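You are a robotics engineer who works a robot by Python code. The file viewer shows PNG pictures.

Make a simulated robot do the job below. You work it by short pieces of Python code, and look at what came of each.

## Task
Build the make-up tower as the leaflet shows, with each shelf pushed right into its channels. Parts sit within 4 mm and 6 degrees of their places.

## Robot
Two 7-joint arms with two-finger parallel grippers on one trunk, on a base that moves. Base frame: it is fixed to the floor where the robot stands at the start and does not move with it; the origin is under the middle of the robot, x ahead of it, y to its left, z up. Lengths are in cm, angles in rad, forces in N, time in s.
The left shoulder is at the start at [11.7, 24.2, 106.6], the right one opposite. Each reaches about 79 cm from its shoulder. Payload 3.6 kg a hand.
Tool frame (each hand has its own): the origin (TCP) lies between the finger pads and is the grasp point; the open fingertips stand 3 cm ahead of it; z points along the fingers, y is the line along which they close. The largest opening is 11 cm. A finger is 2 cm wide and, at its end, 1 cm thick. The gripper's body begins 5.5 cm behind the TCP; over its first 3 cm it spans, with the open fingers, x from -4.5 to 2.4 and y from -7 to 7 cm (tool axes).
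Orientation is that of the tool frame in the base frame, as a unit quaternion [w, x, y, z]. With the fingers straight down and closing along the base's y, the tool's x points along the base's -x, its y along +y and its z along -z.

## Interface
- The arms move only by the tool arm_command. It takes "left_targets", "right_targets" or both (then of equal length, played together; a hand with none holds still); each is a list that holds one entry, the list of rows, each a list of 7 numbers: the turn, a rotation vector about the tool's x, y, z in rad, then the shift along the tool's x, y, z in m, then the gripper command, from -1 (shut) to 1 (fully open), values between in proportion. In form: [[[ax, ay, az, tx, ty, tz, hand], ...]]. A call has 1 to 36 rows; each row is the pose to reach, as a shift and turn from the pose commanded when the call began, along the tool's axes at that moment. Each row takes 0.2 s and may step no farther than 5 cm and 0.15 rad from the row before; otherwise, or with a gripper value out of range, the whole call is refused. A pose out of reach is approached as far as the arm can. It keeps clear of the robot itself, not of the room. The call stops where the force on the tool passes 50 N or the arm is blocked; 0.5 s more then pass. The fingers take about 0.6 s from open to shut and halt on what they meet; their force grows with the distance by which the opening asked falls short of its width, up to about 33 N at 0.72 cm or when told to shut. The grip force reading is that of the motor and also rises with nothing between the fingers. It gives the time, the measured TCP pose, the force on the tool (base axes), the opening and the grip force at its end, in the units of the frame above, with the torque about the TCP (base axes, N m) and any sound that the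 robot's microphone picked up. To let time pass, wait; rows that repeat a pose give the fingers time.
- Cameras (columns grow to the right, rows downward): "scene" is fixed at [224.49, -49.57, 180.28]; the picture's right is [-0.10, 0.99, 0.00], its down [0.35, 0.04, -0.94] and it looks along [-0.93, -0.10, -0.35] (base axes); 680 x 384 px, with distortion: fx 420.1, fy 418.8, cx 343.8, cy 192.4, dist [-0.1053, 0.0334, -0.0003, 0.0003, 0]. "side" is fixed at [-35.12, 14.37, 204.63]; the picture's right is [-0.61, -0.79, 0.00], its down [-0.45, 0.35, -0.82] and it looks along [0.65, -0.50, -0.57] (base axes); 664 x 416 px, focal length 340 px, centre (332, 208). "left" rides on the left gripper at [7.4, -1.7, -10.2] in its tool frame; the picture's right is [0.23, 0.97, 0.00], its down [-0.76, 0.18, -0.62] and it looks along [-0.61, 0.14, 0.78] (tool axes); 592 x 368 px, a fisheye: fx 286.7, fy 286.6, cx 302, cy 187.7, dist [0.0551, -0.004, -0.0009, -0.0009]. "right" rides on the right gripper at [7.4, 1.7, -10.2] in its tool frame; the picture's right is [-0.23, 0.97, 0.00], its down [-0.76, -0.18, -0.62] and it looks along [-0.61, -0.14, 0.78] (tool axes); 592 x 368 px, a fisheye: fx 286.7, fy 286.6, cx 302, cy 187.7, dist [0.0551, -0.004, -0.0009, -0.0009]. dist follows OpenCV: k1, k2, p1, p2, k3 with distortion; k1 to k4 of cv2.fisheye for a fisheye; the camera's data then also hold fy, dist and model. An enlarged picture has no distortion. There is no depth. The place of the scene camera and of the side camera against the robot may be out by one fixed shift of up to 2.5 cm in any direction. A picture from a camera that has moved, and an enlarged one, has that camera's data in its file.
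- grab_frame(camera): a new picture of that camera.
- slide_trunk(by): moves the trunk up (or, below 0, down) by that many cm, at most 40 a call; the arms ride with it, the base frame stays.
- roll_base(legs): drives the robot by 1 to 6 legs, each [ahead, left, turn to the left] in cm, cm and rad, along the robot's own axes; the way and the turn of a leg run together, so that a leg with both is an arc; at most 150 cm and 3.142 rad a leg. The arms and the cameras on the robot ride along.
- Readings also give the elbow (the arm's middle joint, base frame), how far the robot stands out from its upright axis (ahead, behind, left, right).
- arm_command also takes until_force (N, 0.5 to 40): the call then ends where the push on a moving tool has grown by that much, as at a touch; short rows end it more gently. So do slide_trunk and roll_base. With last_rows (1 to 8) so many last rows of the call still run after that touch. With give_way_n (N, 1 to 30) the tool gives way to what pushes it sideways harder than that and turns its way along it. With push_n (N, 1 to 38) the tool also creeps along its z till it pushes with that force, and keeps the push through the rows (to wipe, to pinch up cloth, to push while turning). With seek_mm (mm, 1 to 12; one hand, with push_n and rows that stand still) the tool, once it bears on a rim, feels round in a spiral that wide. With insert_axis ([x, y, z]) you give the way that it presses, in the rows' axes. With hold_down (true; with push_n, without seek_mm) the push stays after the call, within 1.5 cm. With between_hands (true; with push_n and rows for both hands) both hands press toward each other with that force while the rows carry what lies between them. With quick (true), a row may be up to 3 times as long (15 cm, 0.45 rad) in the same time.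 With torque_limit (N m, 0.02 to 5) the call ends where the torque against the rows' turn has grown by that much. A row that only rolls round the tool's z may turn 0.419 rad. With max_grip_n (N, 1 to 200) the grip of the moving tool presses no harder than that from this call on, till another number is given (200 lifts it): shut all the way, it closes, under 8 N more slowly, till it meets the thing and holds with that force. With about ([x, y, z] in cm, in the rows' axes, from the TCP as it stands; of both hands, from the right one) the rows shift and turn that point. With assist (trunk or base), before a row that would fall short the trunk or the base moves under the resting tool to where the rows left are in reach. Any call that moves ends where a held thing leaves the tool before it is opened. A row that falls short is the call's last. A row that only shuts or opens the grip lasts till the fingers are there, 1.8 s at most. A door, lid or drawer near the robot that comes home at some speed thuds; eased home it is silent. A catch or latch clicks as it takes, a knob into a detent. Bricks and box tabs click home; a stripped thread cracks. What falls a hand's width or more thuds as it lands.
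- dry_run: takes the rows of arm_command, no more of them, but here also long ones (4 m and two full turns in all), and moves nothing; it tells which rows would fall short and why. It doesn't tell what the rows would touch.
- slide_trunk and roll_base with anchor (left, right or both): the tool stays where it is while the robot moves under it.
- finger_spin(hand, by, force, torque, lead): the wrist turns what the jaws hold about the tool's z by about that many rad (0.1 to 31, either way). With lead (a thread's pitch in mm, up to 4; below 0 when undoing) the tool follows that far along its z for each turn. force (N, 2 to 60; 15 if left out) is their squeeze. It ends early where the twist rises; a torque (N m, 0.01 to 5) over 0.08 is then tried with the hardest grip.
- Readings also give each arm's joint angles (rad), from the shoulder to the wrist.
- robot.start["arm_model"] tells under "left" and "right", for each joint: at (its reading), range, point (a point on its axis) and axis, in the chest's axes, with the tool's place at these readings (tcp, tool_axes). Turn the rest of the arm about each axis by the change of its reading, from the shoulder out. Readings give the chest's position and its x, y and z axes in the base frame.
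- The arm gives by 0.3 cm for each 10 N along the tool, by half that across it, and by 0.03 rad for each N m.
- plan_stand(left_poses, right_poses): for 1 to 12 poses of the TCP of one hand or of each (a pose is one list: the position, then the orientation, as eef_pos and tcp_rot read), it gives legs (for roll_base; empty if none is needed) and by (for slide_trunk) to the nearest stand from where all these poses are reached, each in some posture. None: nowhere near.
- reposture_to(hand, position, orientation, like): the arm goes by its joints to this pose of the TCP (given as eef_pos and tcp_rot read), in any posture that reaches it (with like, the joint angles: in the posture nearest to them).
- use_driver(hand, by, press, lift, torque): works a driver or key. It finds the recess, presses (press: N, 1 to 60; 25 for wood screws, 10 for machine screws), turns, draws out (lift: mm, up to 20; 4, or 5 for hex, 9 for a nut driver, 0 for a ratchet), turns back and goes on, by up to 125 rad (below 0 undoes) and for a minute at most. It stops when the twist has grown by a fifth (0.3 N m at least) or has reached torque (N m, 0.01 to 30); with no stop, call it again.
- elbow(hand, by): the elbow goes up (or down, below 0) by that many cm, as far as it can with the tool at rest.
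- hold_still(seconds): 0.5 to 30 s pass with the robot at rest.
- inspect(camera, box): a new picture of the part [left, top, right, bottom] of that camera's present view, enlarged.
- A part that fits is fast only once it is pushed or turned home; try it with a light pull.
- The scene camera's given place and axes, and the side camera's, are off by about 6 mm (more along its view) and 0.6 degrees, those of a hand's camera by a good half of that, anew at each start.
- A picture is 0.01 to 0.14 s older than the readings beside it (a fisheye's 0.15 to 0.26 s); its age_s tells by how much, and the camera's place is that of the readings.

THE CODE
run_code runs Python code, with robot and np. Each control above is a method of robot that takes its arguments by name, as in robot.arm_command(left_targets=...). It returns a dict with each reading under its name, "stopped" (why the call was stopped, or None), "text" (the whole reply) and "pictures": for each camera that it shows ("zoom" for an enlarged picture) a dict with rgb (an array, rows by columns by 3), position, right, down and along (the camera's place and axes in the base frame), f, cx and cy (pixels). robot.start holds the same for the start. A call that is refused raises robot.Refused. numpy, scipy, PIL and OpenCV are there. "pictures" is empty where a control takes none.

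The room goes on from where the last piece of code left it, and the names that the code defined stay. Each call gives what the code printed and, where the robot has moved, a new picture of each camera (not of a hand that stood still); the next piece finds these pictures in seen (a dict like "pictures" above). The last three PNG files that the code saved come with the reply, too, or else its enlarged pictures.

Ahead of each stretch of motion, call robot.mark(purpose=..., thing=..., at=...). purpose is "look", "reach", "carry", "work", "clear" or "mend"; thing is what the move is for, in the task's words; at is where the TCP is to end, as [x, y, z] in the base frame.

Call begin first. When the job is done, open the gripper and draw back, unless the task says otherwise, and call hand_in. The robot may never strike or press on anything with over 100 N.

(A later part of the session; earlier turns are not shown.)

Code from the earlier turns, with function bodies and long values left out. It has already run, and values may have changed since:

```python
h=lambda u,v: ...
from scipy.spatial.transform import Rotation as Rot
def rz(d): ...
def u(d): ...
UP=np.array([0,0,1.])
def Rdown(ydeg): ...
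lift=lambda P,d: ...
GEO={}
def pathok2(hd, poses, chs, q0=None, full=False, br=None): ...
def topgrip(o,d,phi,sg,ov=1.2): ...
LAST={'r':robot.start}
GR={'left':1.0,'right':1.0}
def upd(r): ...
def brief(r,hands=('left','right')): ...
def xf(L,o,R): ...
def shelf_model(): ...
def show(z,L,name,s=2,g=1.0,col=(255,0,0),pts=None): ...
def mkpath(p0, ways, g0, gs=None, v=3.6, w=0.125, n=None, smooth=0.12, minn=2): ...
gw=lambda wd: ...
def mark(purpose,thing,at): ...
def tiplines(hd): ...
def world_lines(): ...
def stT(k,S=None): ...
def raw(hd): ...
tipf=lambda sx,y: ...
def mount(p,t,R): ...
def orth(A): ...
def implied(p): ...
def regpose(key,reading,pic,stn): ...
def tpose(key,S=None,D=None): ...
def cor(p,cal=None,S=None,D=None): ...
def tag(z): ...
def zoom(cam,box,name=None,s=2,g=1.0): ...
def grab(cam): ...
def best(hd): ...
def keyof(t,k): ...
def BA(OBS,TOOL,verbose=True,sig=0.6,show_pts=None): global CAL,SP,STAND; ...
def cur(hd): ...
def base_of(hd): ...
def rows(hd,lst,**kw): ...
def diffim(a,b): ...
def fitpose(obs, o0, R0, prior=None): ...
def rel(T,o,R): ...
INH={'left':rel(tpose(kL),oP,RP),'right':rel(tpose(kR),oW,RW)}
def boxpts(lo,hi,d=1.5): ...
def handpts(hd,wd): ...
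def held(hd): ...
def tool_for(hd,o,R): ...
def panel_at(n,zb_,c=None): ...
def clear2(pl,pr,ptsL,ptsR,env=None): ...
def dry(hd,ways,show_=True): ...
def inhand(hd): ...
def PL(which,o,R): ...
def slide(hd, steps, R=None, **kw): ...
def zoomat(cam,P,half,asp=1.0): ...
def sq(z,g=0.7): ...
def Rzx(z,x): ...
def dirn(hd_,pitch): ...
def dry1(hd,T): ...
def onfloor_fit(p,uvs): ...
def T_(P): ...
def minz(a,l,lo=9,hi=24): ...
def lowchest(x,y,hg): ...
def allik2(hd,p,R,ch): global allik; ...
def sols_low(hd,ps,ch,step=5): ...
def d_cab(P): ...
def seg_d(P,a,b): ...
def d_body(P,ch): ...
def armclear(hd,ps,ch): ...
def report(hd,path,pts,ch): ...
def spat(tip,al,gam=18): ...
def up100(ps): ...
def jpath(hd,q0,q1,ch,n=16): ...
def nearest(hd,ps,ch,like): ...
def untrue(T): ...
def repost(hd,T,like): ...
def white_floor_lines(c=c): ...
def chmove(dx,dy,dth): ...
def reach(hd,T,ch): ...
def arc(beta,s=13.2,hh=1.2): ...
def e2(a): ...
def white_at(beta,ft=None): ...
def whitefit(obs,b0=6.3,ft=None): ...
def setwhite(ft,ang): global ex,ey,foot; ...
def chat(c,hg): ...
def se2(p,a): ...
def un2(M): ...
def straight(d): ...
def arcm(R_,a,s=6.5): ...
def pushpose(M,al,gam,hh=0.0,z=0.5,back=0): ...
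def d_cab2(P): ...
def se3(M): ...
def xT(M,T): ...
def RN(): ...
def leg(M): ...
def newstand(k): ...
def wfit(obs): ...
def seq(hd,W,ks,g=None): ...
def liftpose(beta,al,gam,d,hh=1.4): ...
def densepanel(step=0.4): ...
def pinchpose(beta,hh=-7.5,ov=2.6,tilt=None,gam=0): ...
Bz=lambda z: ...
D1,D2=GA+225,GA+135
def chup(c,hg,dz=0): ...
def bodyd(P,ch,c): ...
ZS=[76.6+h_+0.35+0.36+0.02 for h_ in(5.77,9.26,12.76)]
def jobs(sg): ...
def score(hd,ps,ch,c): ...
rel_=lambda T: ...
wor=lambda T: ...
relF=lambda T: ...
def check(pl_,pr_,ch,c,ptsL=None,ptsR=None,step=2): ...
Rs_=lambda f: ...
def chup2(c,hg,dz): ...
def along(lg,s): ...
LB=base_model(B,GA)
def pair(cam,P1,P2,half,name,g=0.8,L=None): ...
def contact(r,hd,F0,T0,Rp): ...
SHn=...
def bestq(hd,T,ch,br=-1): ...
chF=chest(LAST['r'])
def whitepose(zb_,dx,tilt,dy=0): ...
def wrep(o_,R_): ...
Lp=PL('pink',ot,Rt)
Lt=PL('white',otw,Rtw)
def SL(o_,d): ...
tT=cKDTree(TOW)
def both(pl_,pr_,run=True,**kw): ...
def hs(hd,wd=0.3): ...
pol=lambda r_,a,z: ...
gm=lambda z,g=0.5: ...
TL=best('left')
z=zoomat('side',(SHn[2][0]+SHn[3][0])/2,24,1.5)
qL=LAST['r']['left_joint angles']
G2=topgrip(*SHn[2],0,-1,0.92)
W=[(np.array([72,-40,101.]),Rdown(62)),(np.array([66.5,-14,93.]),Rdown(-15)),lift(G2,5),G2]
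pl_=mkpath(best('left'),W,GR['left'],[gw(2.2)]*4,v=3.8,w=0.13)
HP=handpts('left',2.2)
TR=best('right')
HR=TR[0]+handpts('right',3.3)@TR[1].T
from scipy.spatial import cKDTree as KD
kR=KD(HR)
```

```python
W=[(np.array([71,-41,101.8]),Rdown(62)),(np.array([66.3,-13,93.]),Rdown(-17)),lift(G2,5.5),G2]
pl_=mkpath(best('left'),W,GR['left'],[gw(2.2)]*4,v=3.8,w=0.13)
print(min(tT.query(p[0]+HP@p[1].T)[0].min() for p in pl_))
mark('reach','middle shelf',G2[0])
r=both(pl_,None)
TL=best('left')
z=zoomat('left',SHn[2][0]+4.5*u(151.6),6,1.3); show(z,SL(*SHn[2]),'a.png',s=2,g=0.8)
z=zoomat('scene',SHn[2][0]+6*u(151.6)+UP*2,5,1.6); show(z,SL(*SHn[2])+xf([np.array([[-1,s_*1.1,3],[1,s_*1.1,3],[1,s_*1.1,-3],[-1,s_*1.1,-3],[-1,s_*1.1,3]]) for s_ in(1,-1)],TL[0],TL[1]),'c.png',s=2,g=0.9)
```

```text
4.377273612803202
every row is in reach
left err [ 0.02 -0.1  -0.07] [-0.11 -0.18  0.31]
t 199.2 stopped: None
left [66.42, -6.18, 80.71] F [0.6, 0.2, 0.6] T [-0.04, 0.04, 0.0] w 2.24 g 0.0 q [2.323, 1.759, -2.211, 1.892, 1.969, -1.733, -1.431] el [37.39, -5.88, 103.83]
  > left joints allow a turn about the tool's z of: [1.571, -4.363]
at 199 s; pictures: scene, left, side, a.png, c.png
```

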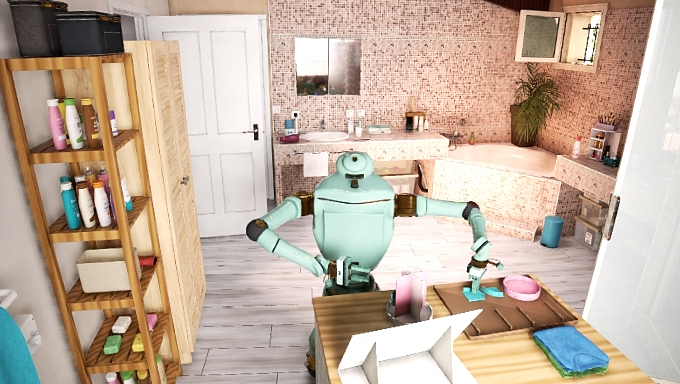

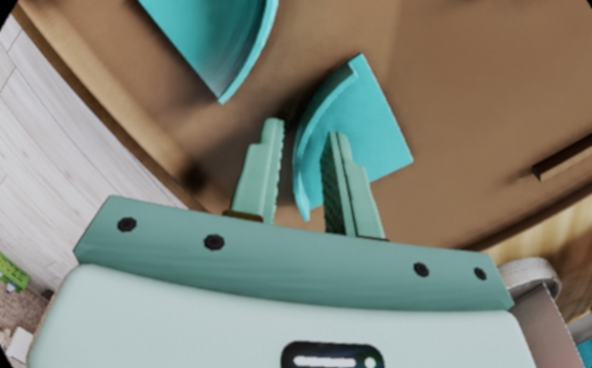

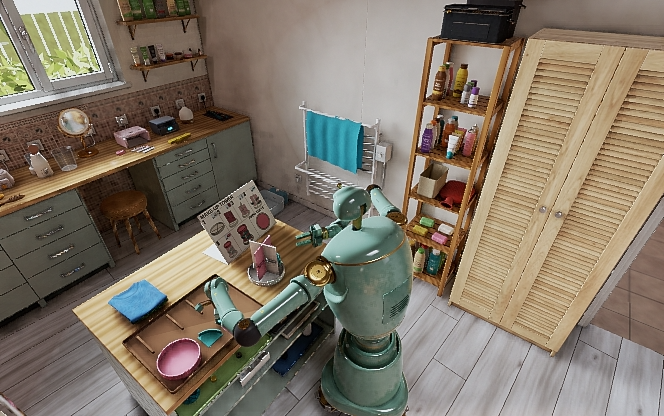

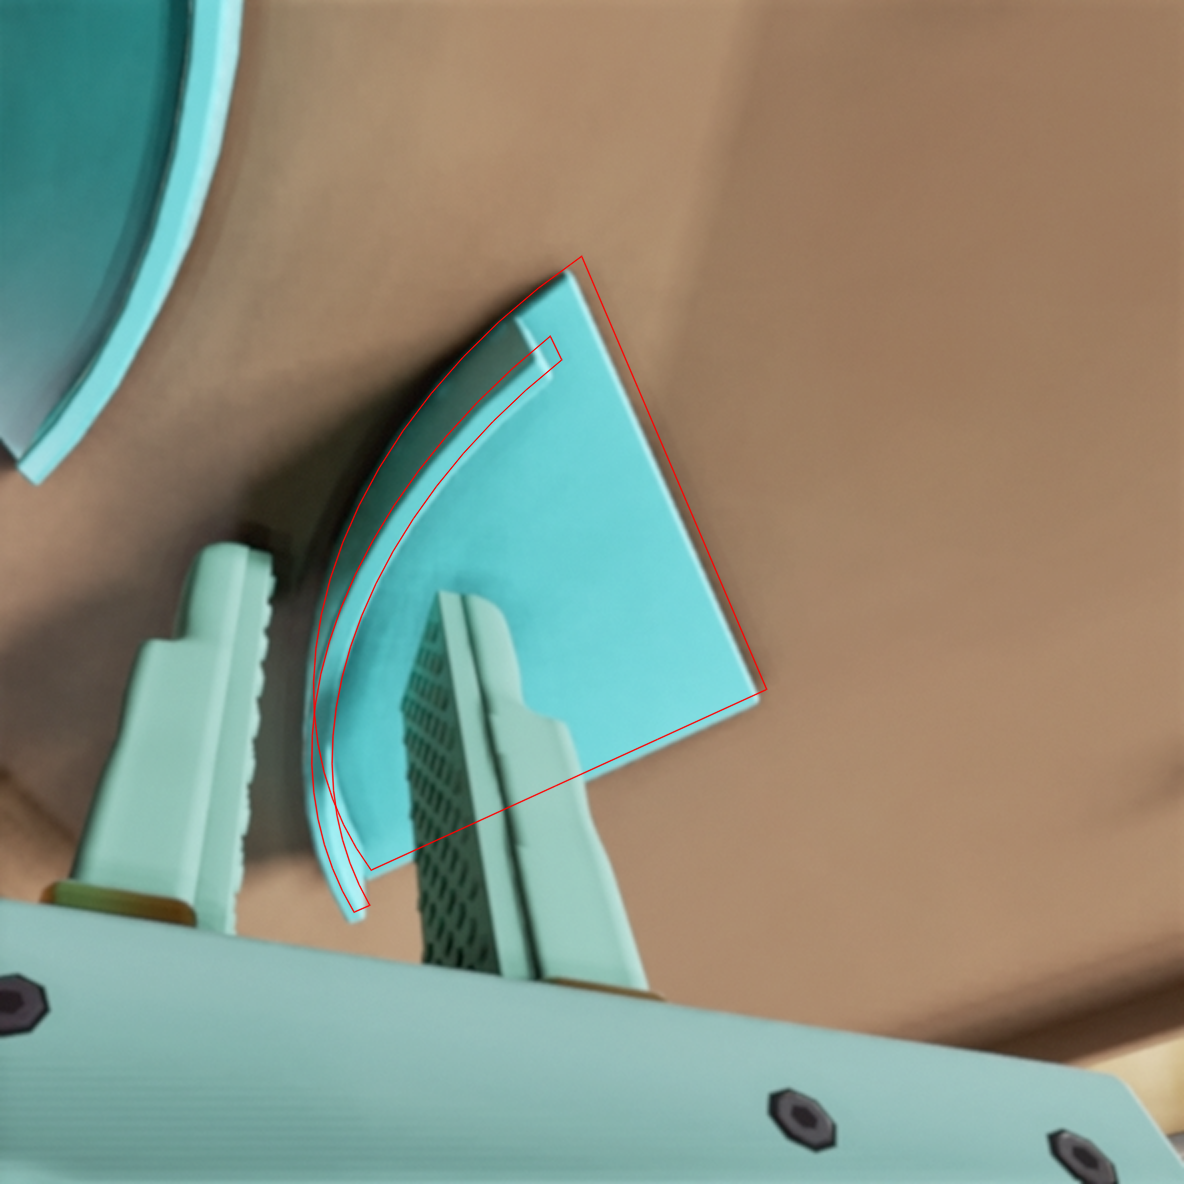

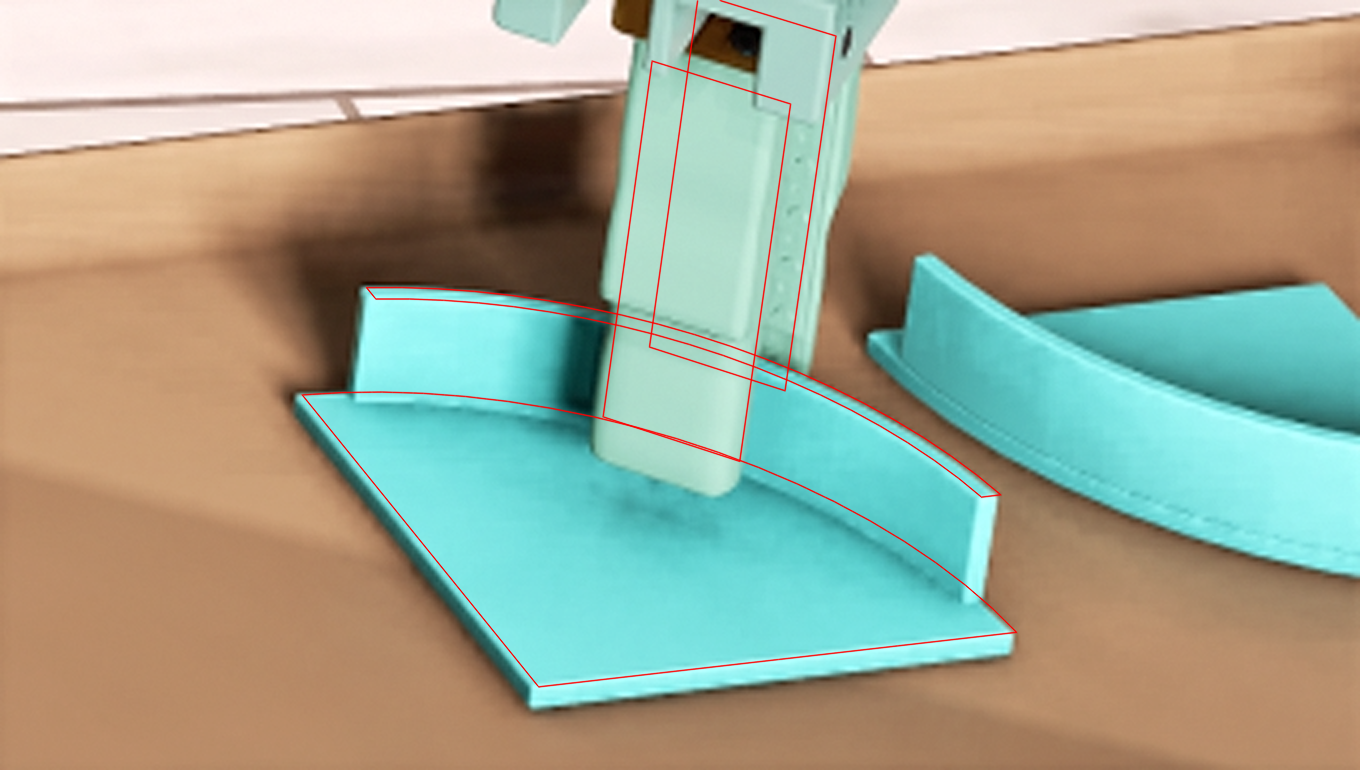

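```python
za=zoomat('left',SHn[2][0]+4.5*u(151.6),6,1.3)
obs=[(za,h(758,700),(0.42,0,0)),(za,h(569,270),pol(7.7,-42.8,0)),(za,h(368,880),pol(7.7,42.8,0)),(za,h(538,353),pol(7.7,-37,1.8)),(za,h(551,376),pol(7.4,-36.7,1.8)),(za,h(352,921),pol(7.7,37,1.8))]
o_,R_=fitpose(obs,SHn[2][0],rz(151.6),prior=[1,1,1,.005,.005,.1])
print(o_-SHn[2][0],np.degrees(Rot.from_matrix(R_@rz(151.6).T).as_rotvec())); print(rel(TL,o_,R_)[0], rel(G2,SHn[2][0],rz(151.6))[0])
```

```text
res [ 0.03 -0.03  0.01  0.03 -0.   -0.01  0.   -0.   -0.02  0.   -0.03  0.01]
[-0.12 -0.12  0.03] [-0.09  0.09  0.36]
[-0.12  7.42  3.81] [-0.    7.55  3.88]
at 199 s; pictures: 1076_zoom.png
```

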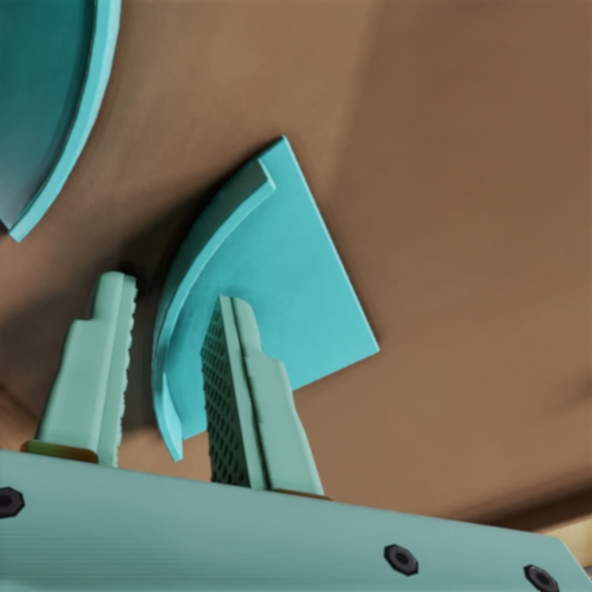

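```python
T=best('left')
mark('reach','middle shelf',T[0])
r=both([(T[0],T[1],gw(1.0)),(T[0],T[1],gw(0.3)),(T[0],T[1],-1),(T[0],T[1],-1)],None)
TL=best('left')
za=zoomat('left',SHn[2][0]+4.5*u(151.6),6,1.3); show(za,SL(*SHn[2]),'a.png',s=2,g=0.8)
```

```text
every row is in reach
left err [ 0.02  0.08 -0.06] [-0.04  0.09 -0.2 ]
t 205.4 stopped: None
left [66.29, -6.0, 80.63] F [0.1, 0.0, -0.6] T [-0.01, -0.03, 0.03] w 0.46 g 7.3 q [2.321, 1.756, -2.21, 1.888, 1.972, -1.731, -1.436] el [37.61, -5.99, 103.79]
  > left joints allow a turn about the tool's z of: [1.571, -4.363]
at 205 s; pictures: scene, left, side, a.png
```

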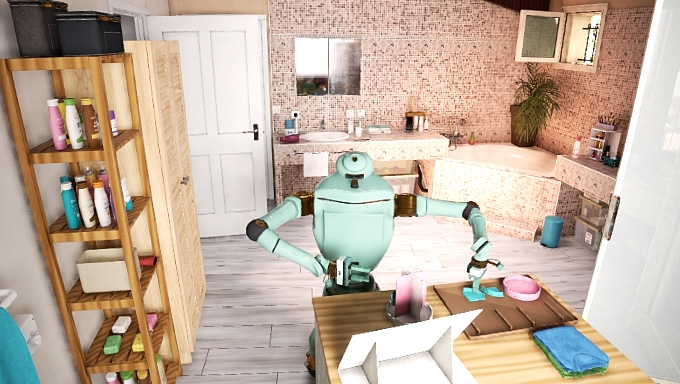

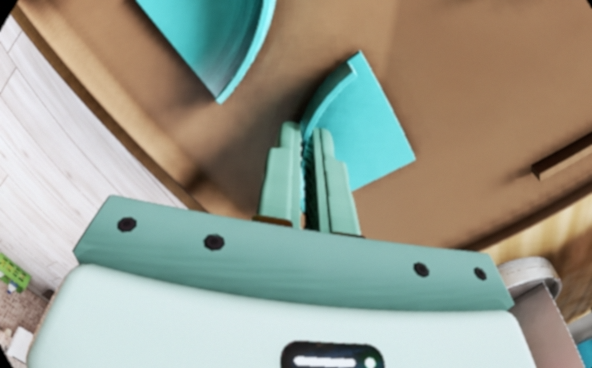

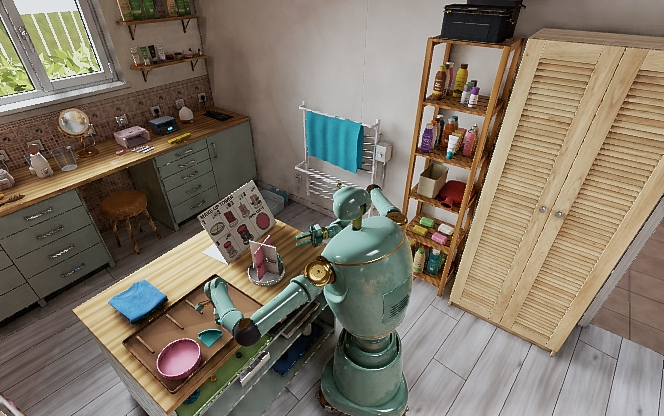

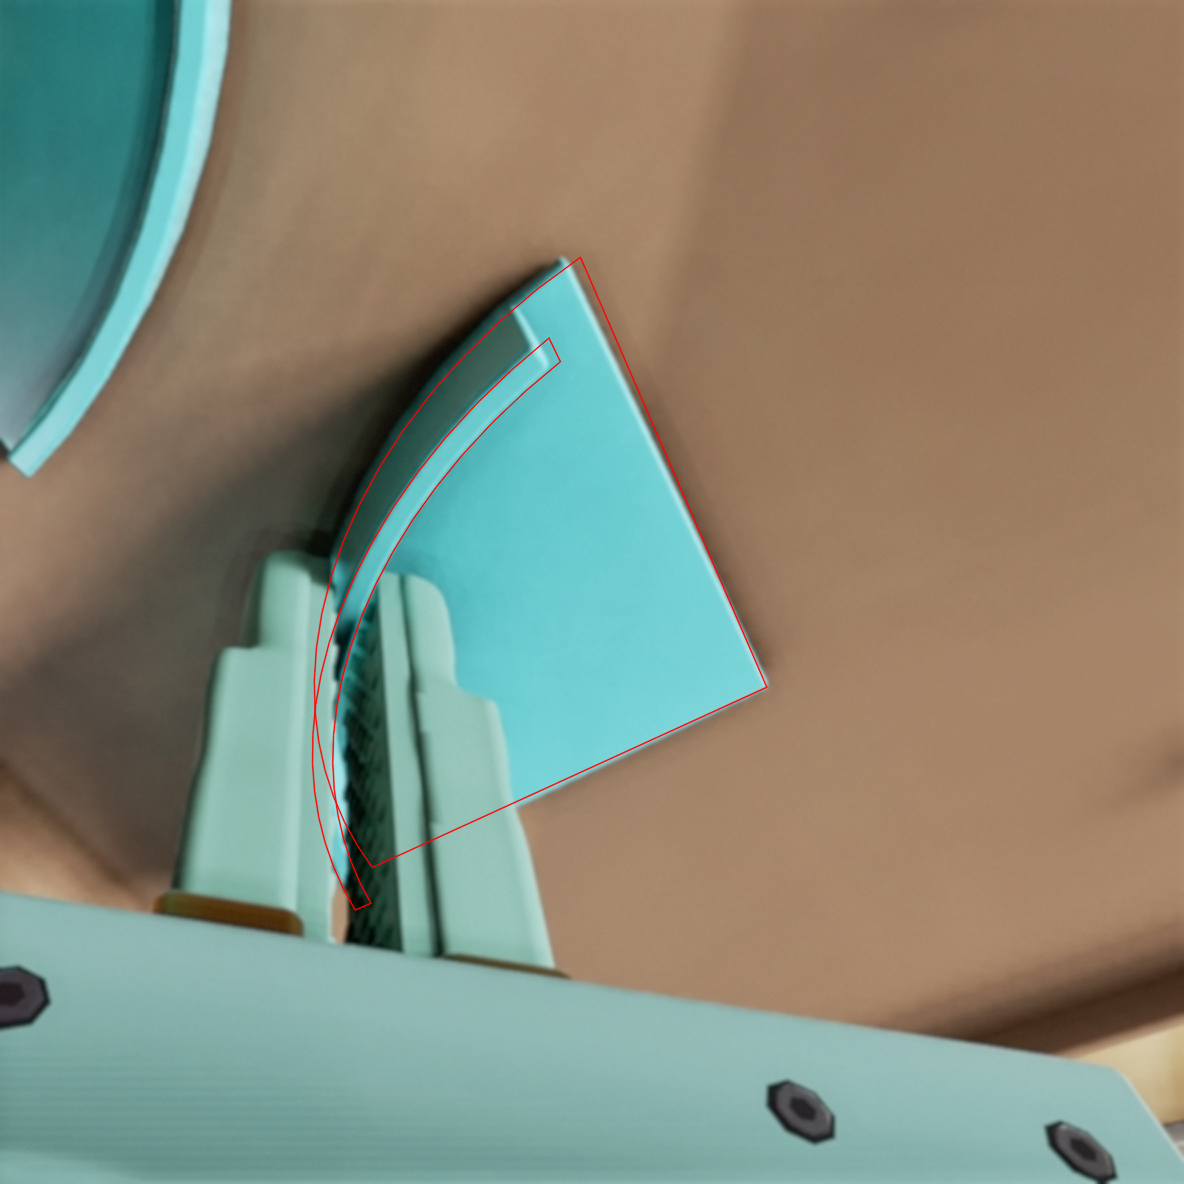

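```python
T=best('left')
r=rows('left',[[0,0,0,0,0,0,-1]],max_grip_n=200); brief(r,('left',))
TL=best('left')
za=zoomat('left',SHn[2][0]+4.5*u(151.6),6,1.3); show(za,SL(*SHn[2]),'a.png',s=2,g=0.8)
```

```text
t 205.7 stopped: None
left [66.29, -6.0, 80.63] F [0.4, 0.1, -0.1] T [0.02, -0.01, 0.02] w 0.46 g 7.1 q [2.321, 1.756, -2.21, 1.888, 1.972, -1.731, -1.436] el [37.61, -5.99, 103.79]
  > left joints allow a turn about the tool's z of: [1.571, -4.363]
at 206 s; pictures: scene, side, a.png
```

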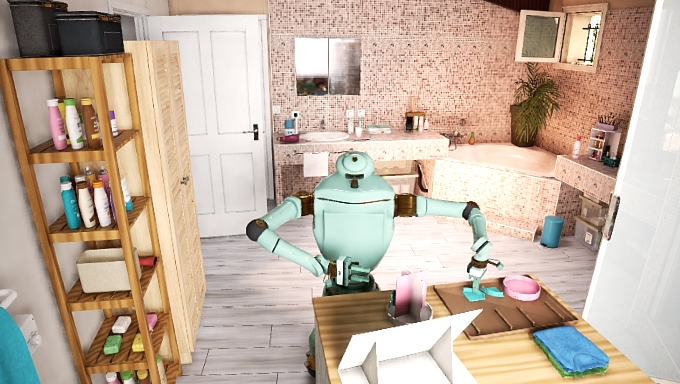

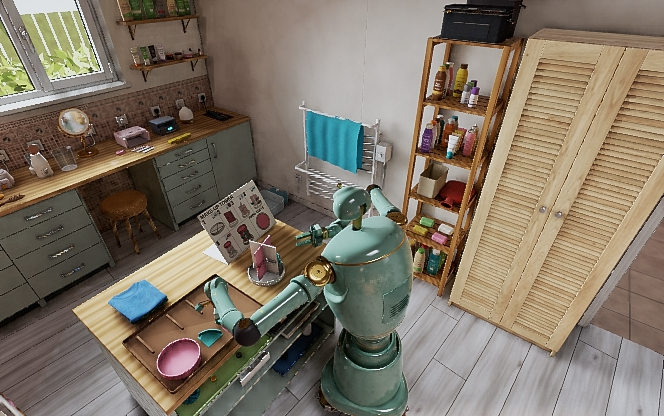

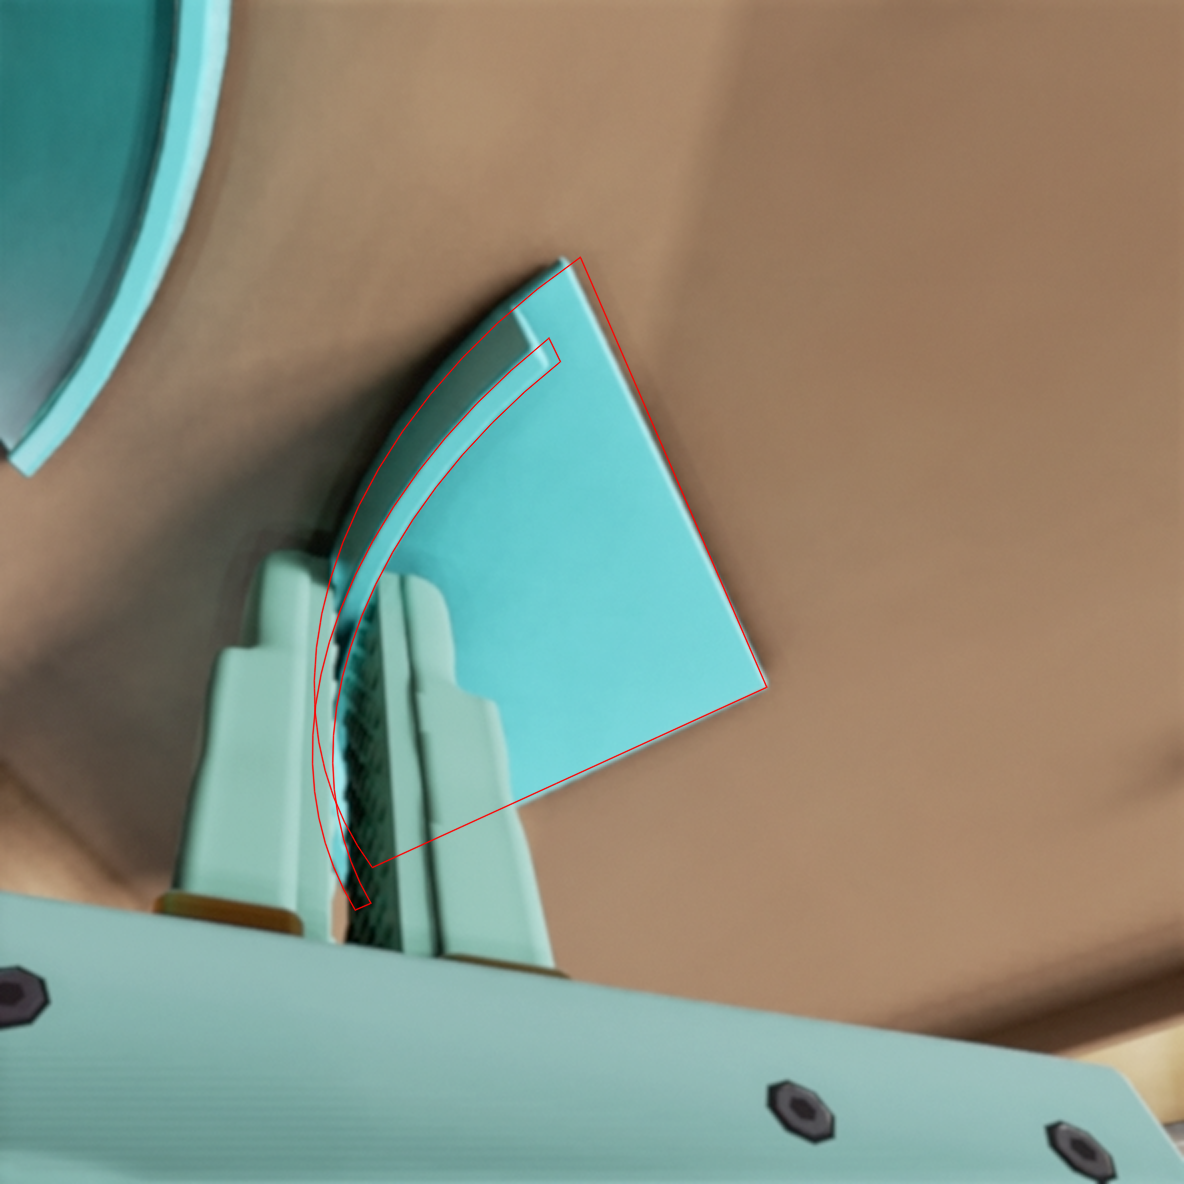

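```python
mark('mend','middle shelf',best('left')[0])
r=rows('left',[[0,0,0,0,0,0,gw(0.9)],[0,0,0,0,0,0,-1]]); brief(r,('left',))
TL=best('left')
za=zoomat('left',SHn[2][0]+4.5*u(151.6),6,1.3); show(za,SL(*SHn[2]),'a.png',s=2,g=0.8)
```

```text
t 206.7 stopped: None
left [66.27, -5.97, 80.61] F [0.6, -0.2, -0.2] T [0.02, 0.0, -0.01] w 0.37 g 32.9 q [2.32, 1.756, -2.21, 1.887, 1.972, -1.731, -1.436] el [37.61, -5.99, 103.79]
  > left joints allow a turn about the tool's z of: [1.571, -4.363]
at 207 s; pictures: scene, side, a.png
```

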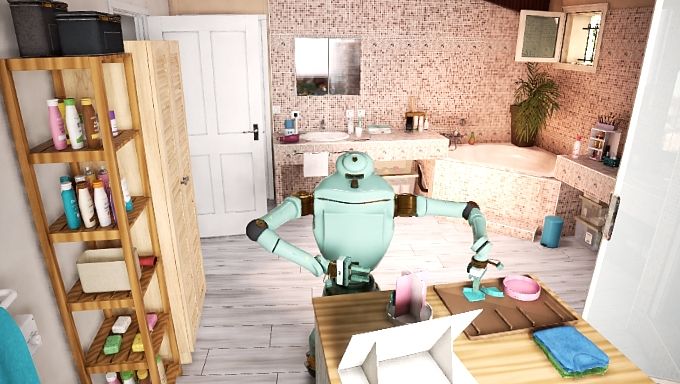

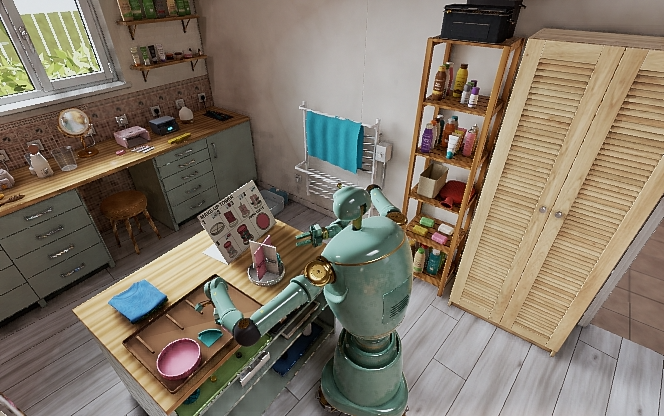

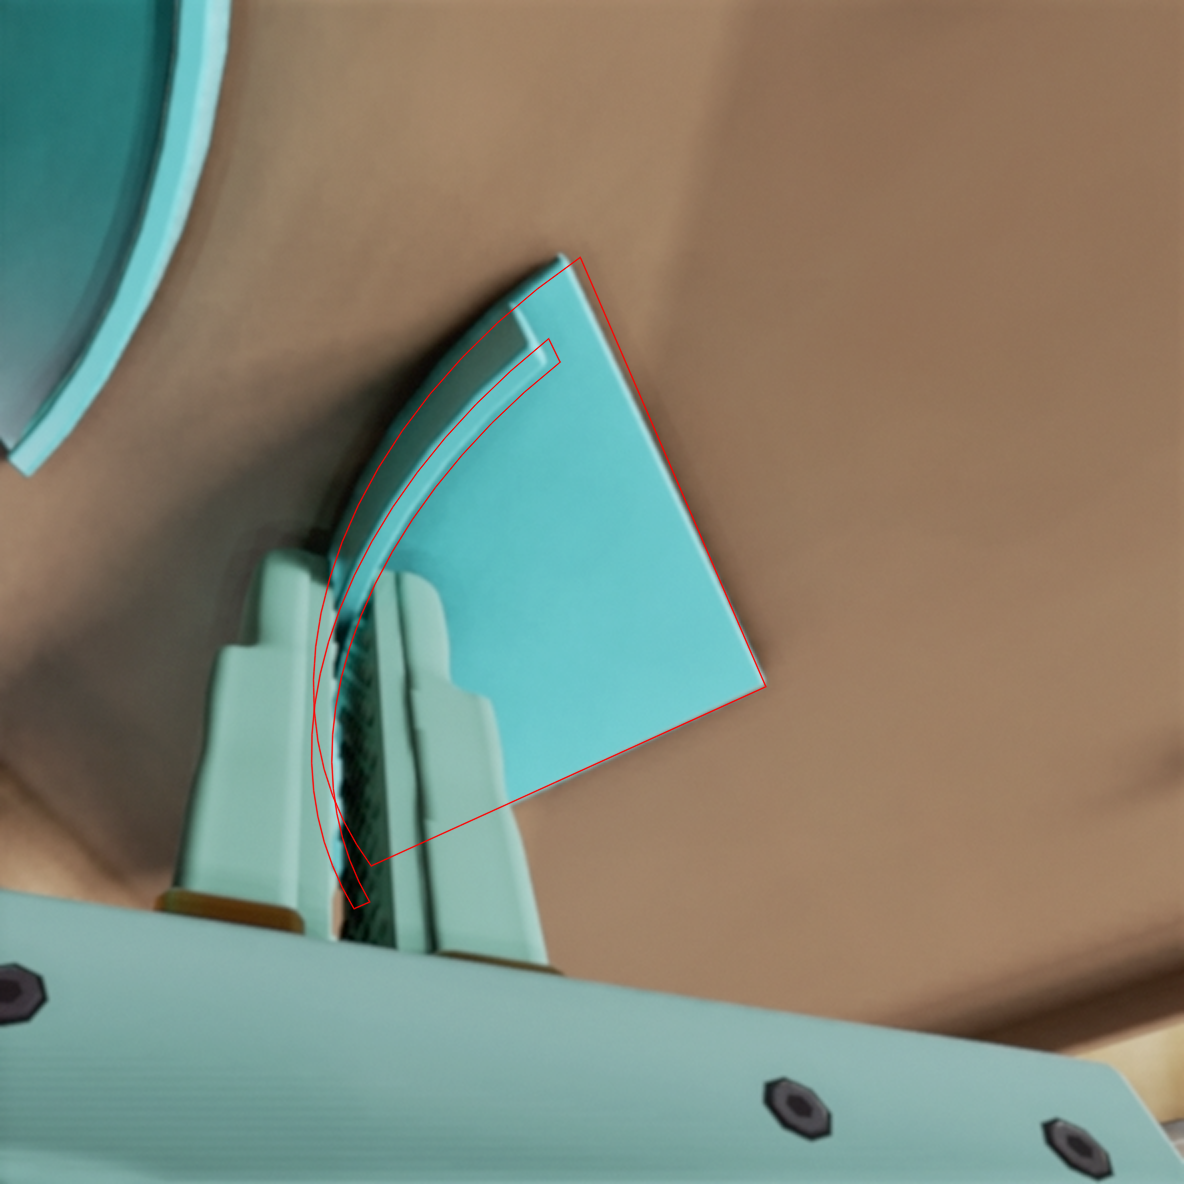

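```python
obs=[(za,h(765,686),(0.42,0,0)),(za,h(562,254),pol(7.7,-42.8,0)),(za,h(529,341),pol(7.7,-37,1.8)),(za,h(544,362),pol(7.4,-36.7,1.8))]
o_,R_=fitpose(obs,SHn[2][0],rz(151.6),prior=[1,1,.05,.003,.003,.1])
print(o_-SHn[2][0],np.degrees(Rot.from_matrix(R_@rz(151.6).T).as_rotvec())); INH['left']=rel(TL,o_,R_); print(INH['left'])
show(za,xf(shelf_model(),o_,R_),'a.png',s=2,g=0.8)
zs=zoomat('side',Bz(86),12,1.3); show(zs,Lt+Lp+LB,'b.png',s=2,g=0.7)
zc=zoomat('scene',Bz(87),11,1.5); show(zc,Lt+Lp+LB+SL(Bz(ZS[0]),D1),'c.png',s=2,g=1.2)
```

```text
res [-0.01 -0.06  0.01  0.04  0.02 -0.02 -0.02  0.01]
[-0.04  0.14  0.06] [-0.02 -0.01  1.4 ]
(array([0.09, 7.43, 3.68]), array([[-0.02, -1.  , -0.  ],
       [-1.  ,  0.02,  0.  ],
       [-0.  ,  0.  , -1.  ]]))
at 207 s; pictures: a.png, b.png, c.png
```

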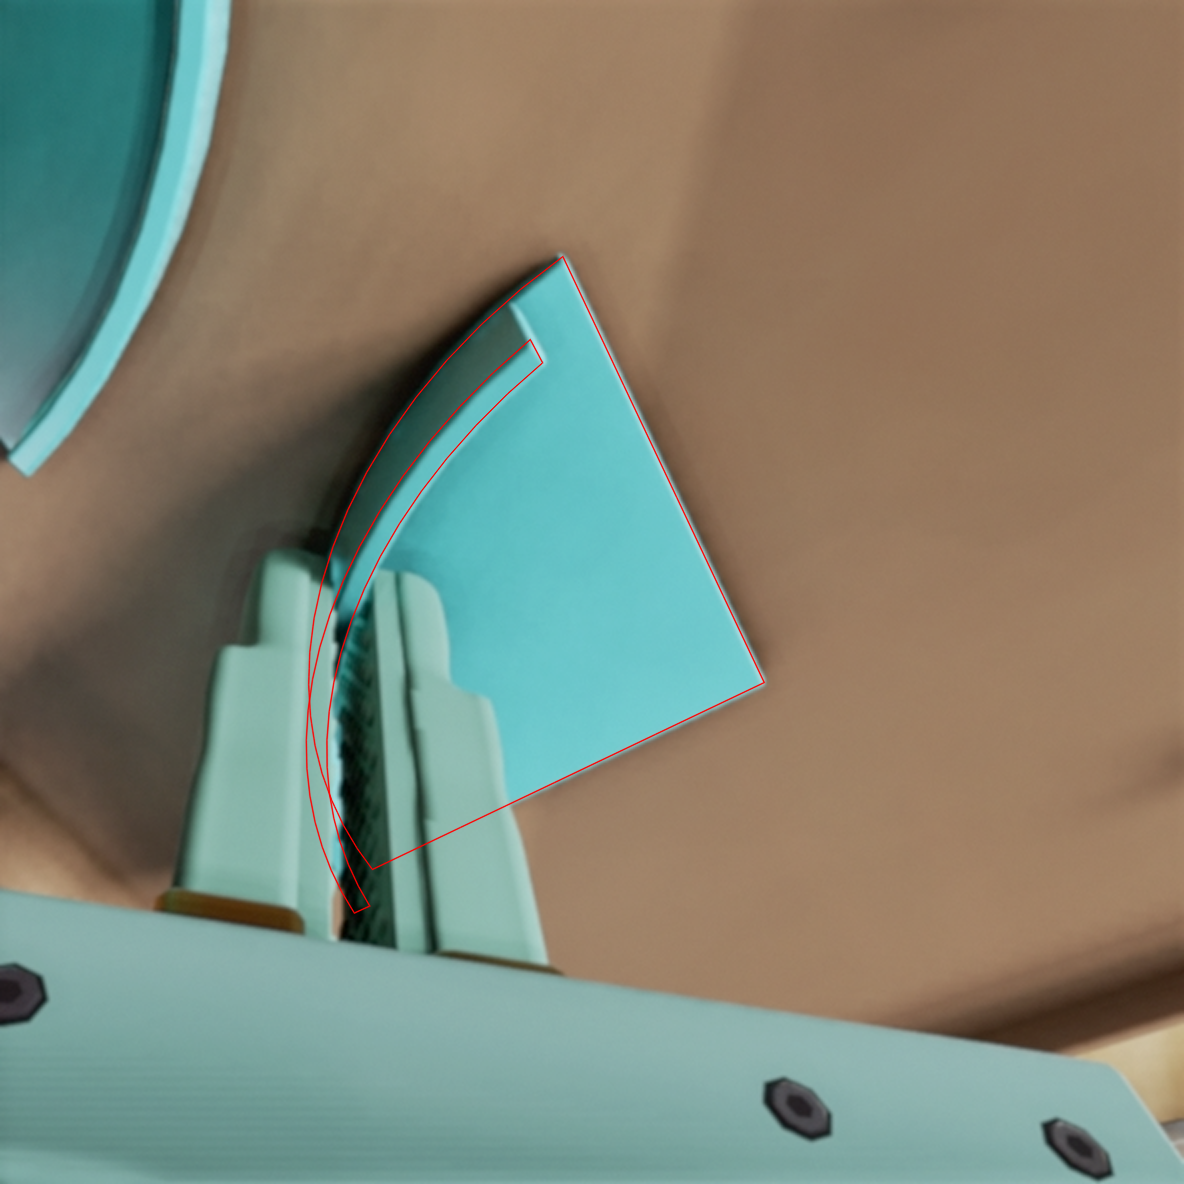

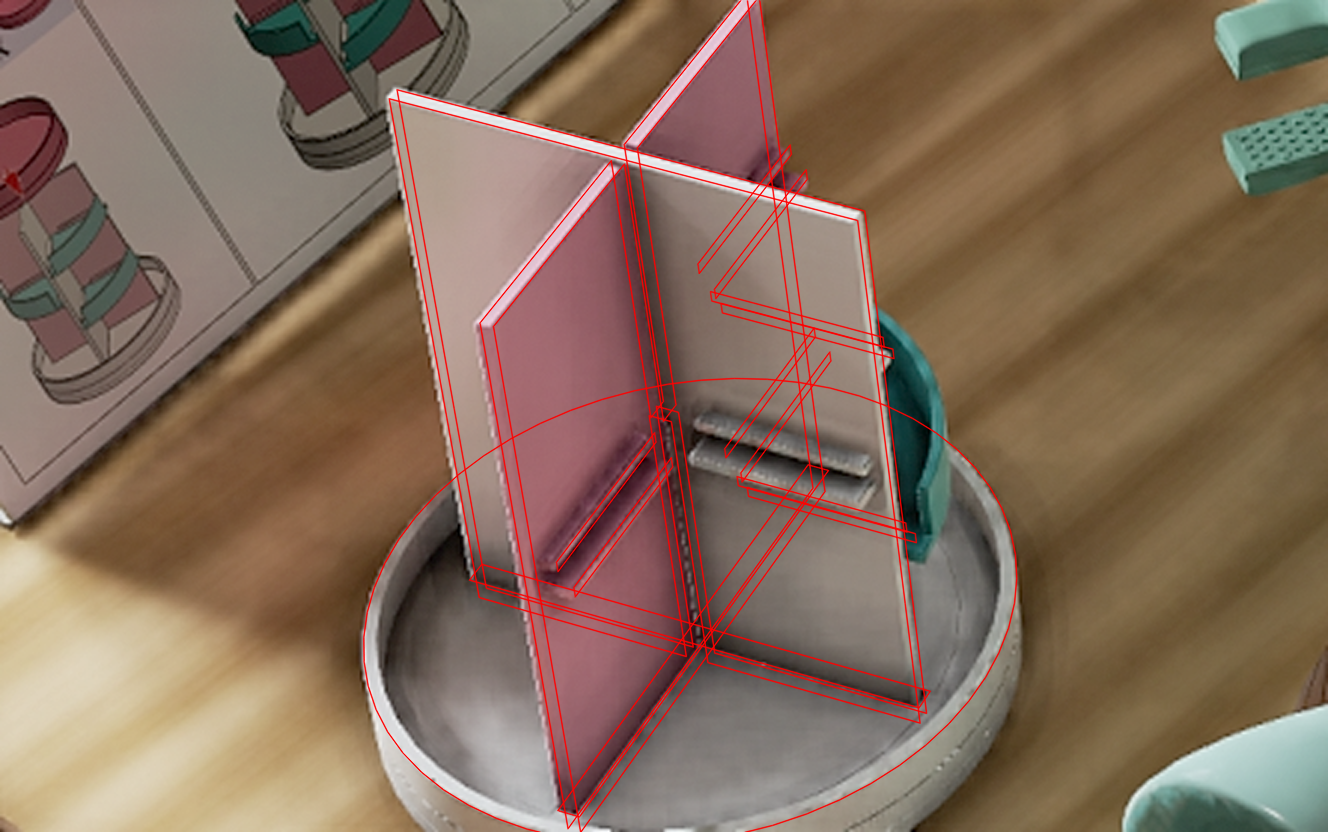

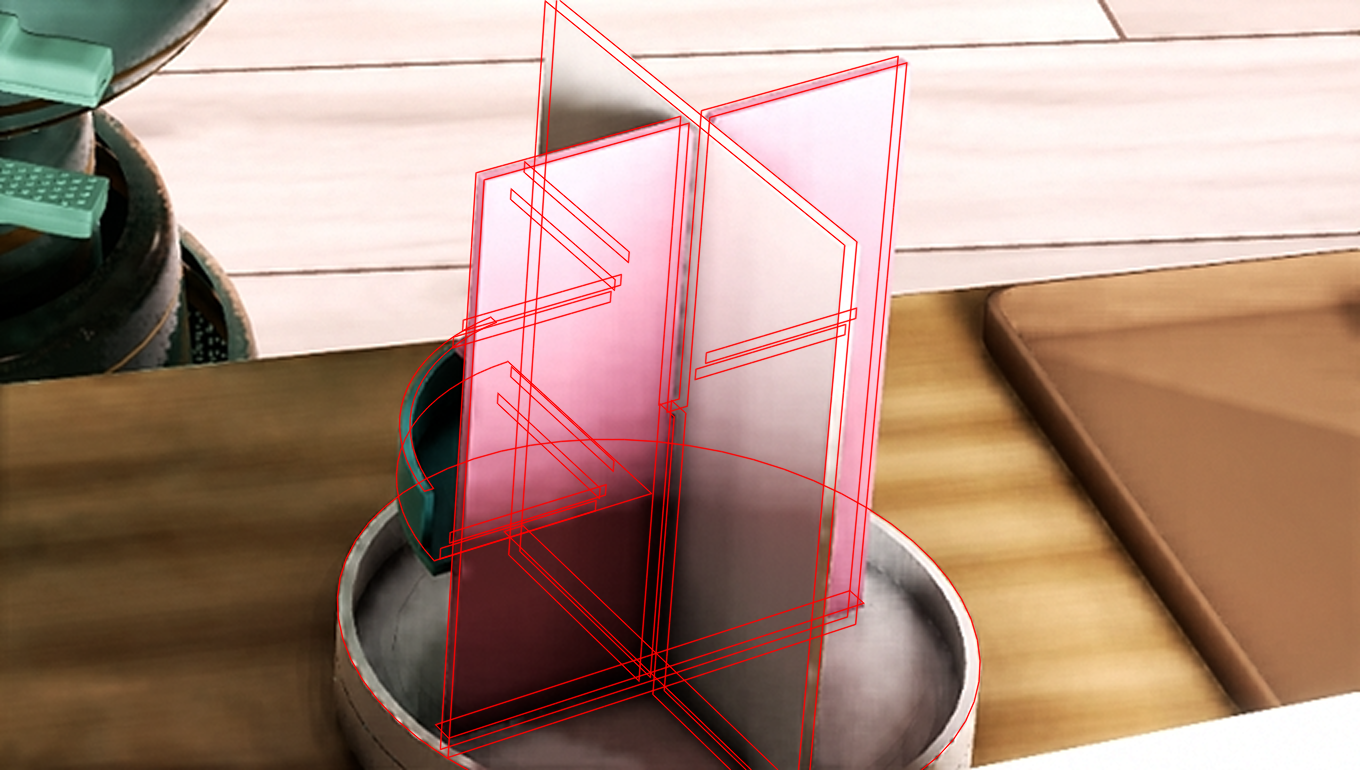

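```python
TL=best('left')
def rect(x0,x1,y0,y1,z): return np.array([[x0,y0,z],[x1,y0,z],[x1,y1,z],[x0,y1,z],[x0,y0,z]],float)
Lh=xf([rect(-2.4,2.4,-5.8,5.8,-5.5),rect(-1,1,0.2,1.2,3)],TL[0],TL[1])
zc=zoomat('scene',TL[0]+UP*2.5,7.5,1.5); show(zc,Lh+xf(shelf_model(),o_,R_),'c.png',s=2,g=1.3)
zs=zoomat('side',TL[0]+UP*2.5,8,1.4); show(zs,Lh+xf(shelf_model(),o_,R_),'b.png',s=2,g=0.8)
```

```text
at 207 s; pictures: c.png, b.png
```

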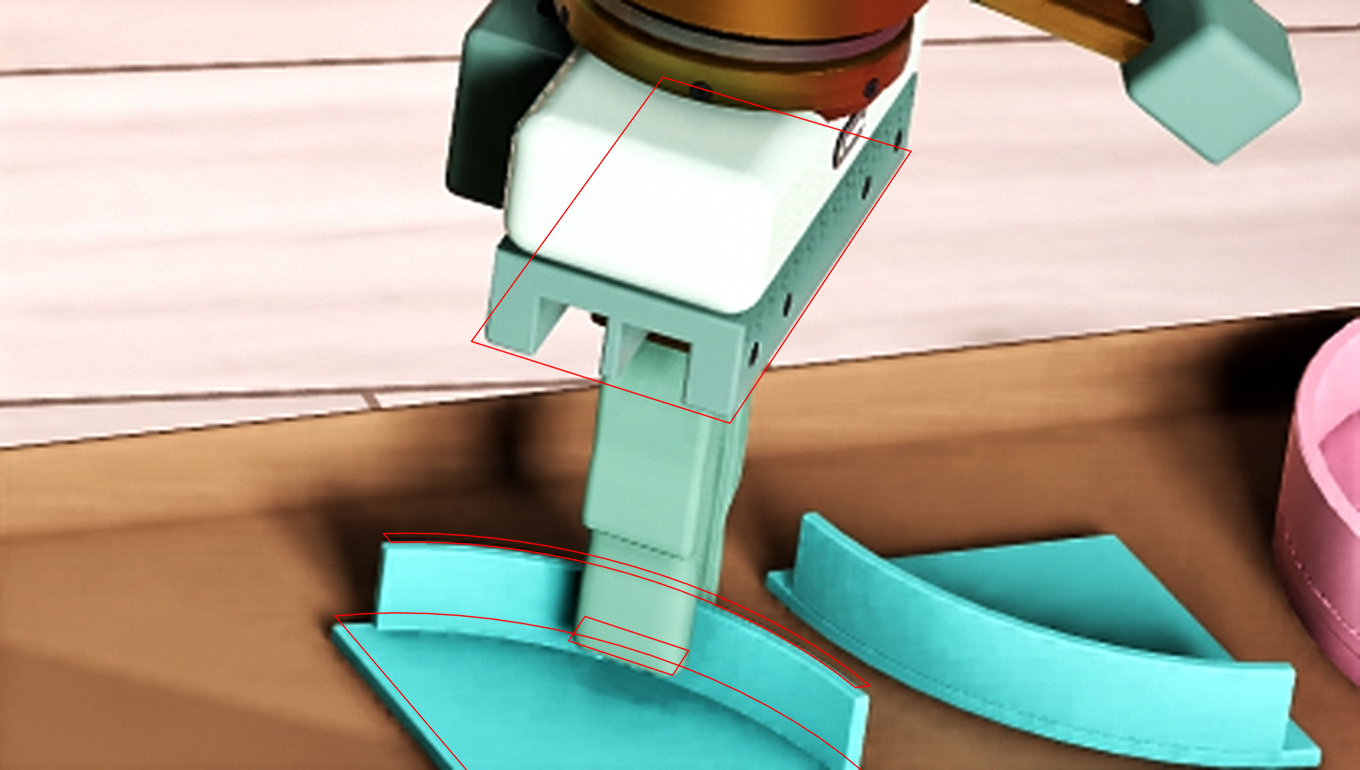

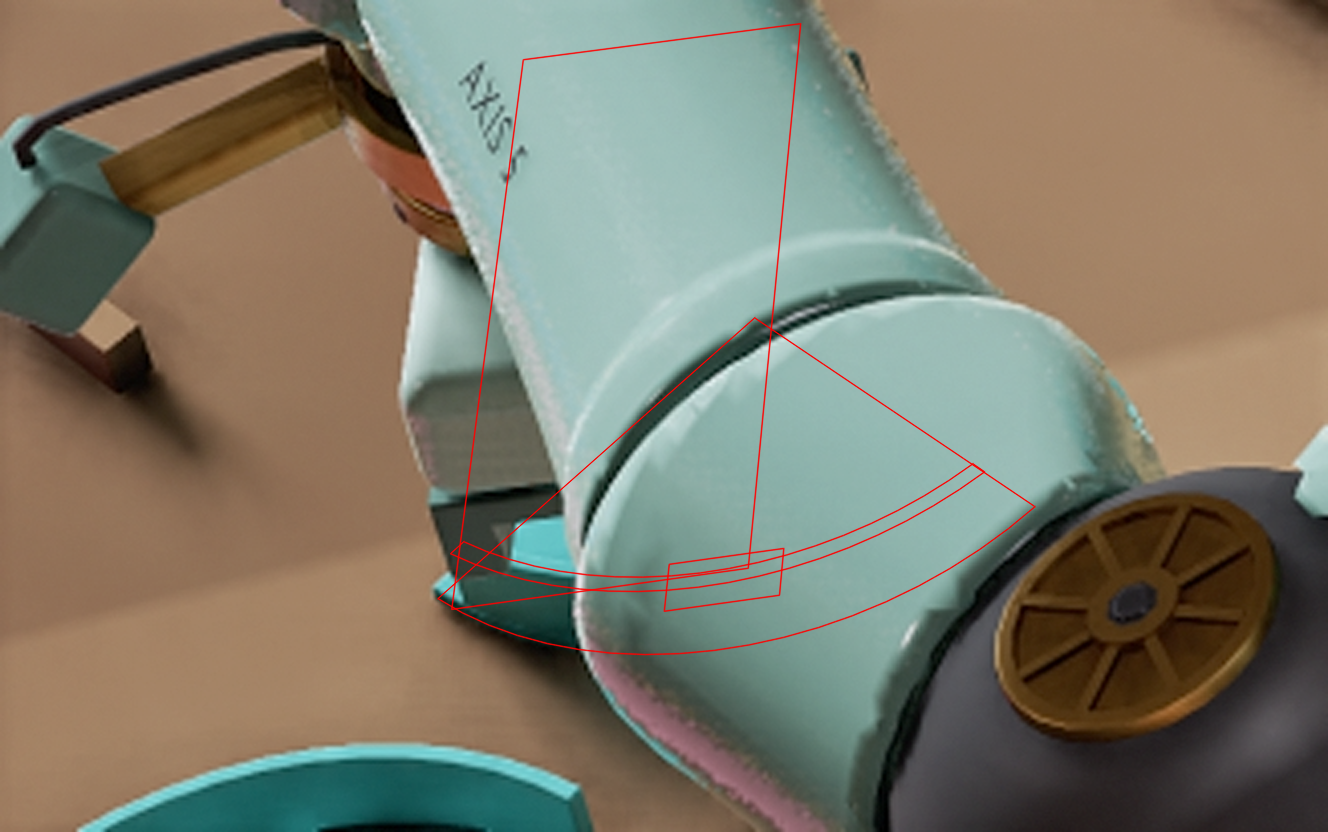

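```python
INH['left']=(np.array([INH['left'][0][0],7.47,3.76]),INH['left'][1])
lat=u(D2-90)
sp=lambda d,l,dz,yaw=0:tool_for('left',Bz(ZS[1]+dz)+u(D2)*d+lat*l,rz(D2+yaw))
TL=best('left')
W=[lift(TL,4.5),sp(9.5,5,1.2,-2),sp(6,0.3,0.7),sp(2.2,0,0.45)]
pl_=mkpath(TL,W,-1,v=3.0,w=0.1,smooth=0.08)
HS=hs('left'); print(len(pl_),[round(float(tT.query(p[0]+HS@p[1].T)[0].min()),1) for p in pl_])
print([(p[0]-TL[0]).round(1) for p in pl_[:4]])
r=both(pl_,None,run=False)
```

```text
15 [20.7, 20.6, 19.9, 17.8, 15.4, 13.1, 10.9, 8.7, 6.7, 4.9, 3.8, 3.3, 2.3, 1.4, 1.1]
[array([ 0. , -0. ,  0.6]), array([ 0. , -0.1,  2.2]), array([ 0.1, -0.9,  4.3]), array([ 0.3, -3.2,  5.5])]
every row is in reach
at 207 s; pictures: scene, side
```

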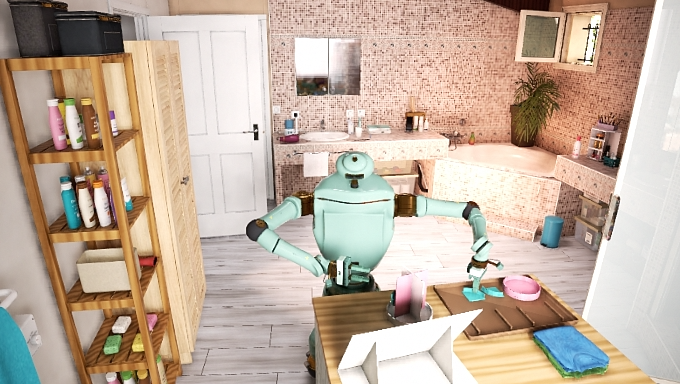

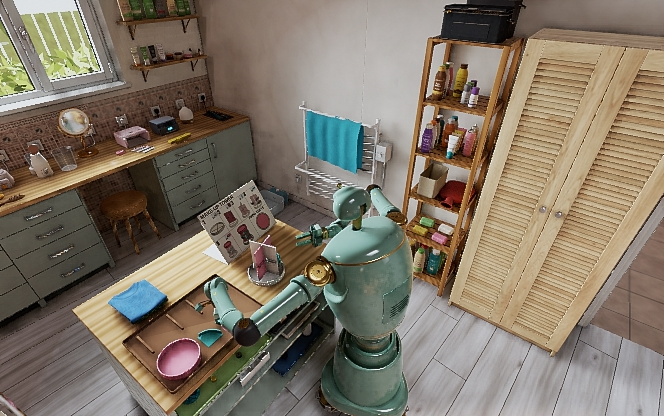

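```python
pl_=mkpath(TL,W,-1,v=3.0,w=0.1,smooth=0.08,n=19)
mark('carry','middle shelf',W[-1][0])
r=both(pl_,None)
oS,RS=inhand('left'); print(oS-Bz(ZS[1]))
Ls=xf(shelf_model(),oS,RS)
za=zoomat('left',oS+3*u(D2),5.5,1.3); show(za,Lt+Lp+Ls,'a.png',s=2,g=0.7)
zs=zoomat('side',Bz(88)+4*u(D2),9,1.3); show(zs,[],'b.png',s=2,g=0.7)
zc=zoomat('scene',Bz(93)+3*u(D2),8,1.5); show(zc,[],'c.png',s=2,g=1.2)
```

```text
every row is in reach
left err [ 0.   -0.12 -0.01] [ 0.24 -0.25 -0.13]
t 211.2 stopped: None
left [74.25, -33.09, 90.8] F [0.2, 1.2, -1.4] T [-0.01, -0.01, 0.0] w 0.37 g 32.6 q [2.232, 1.058, -1.916, 2.203, 2.26, -1.756, -0.244] el [57.03, -10.3, 112.66]
  > left joints allow a turn about the tool's z of: [3.491, -3.491]
[-2.13  0.37  0.46]
at 211 s; pictures: scene, left, side, a.png, b.png, c.png
```

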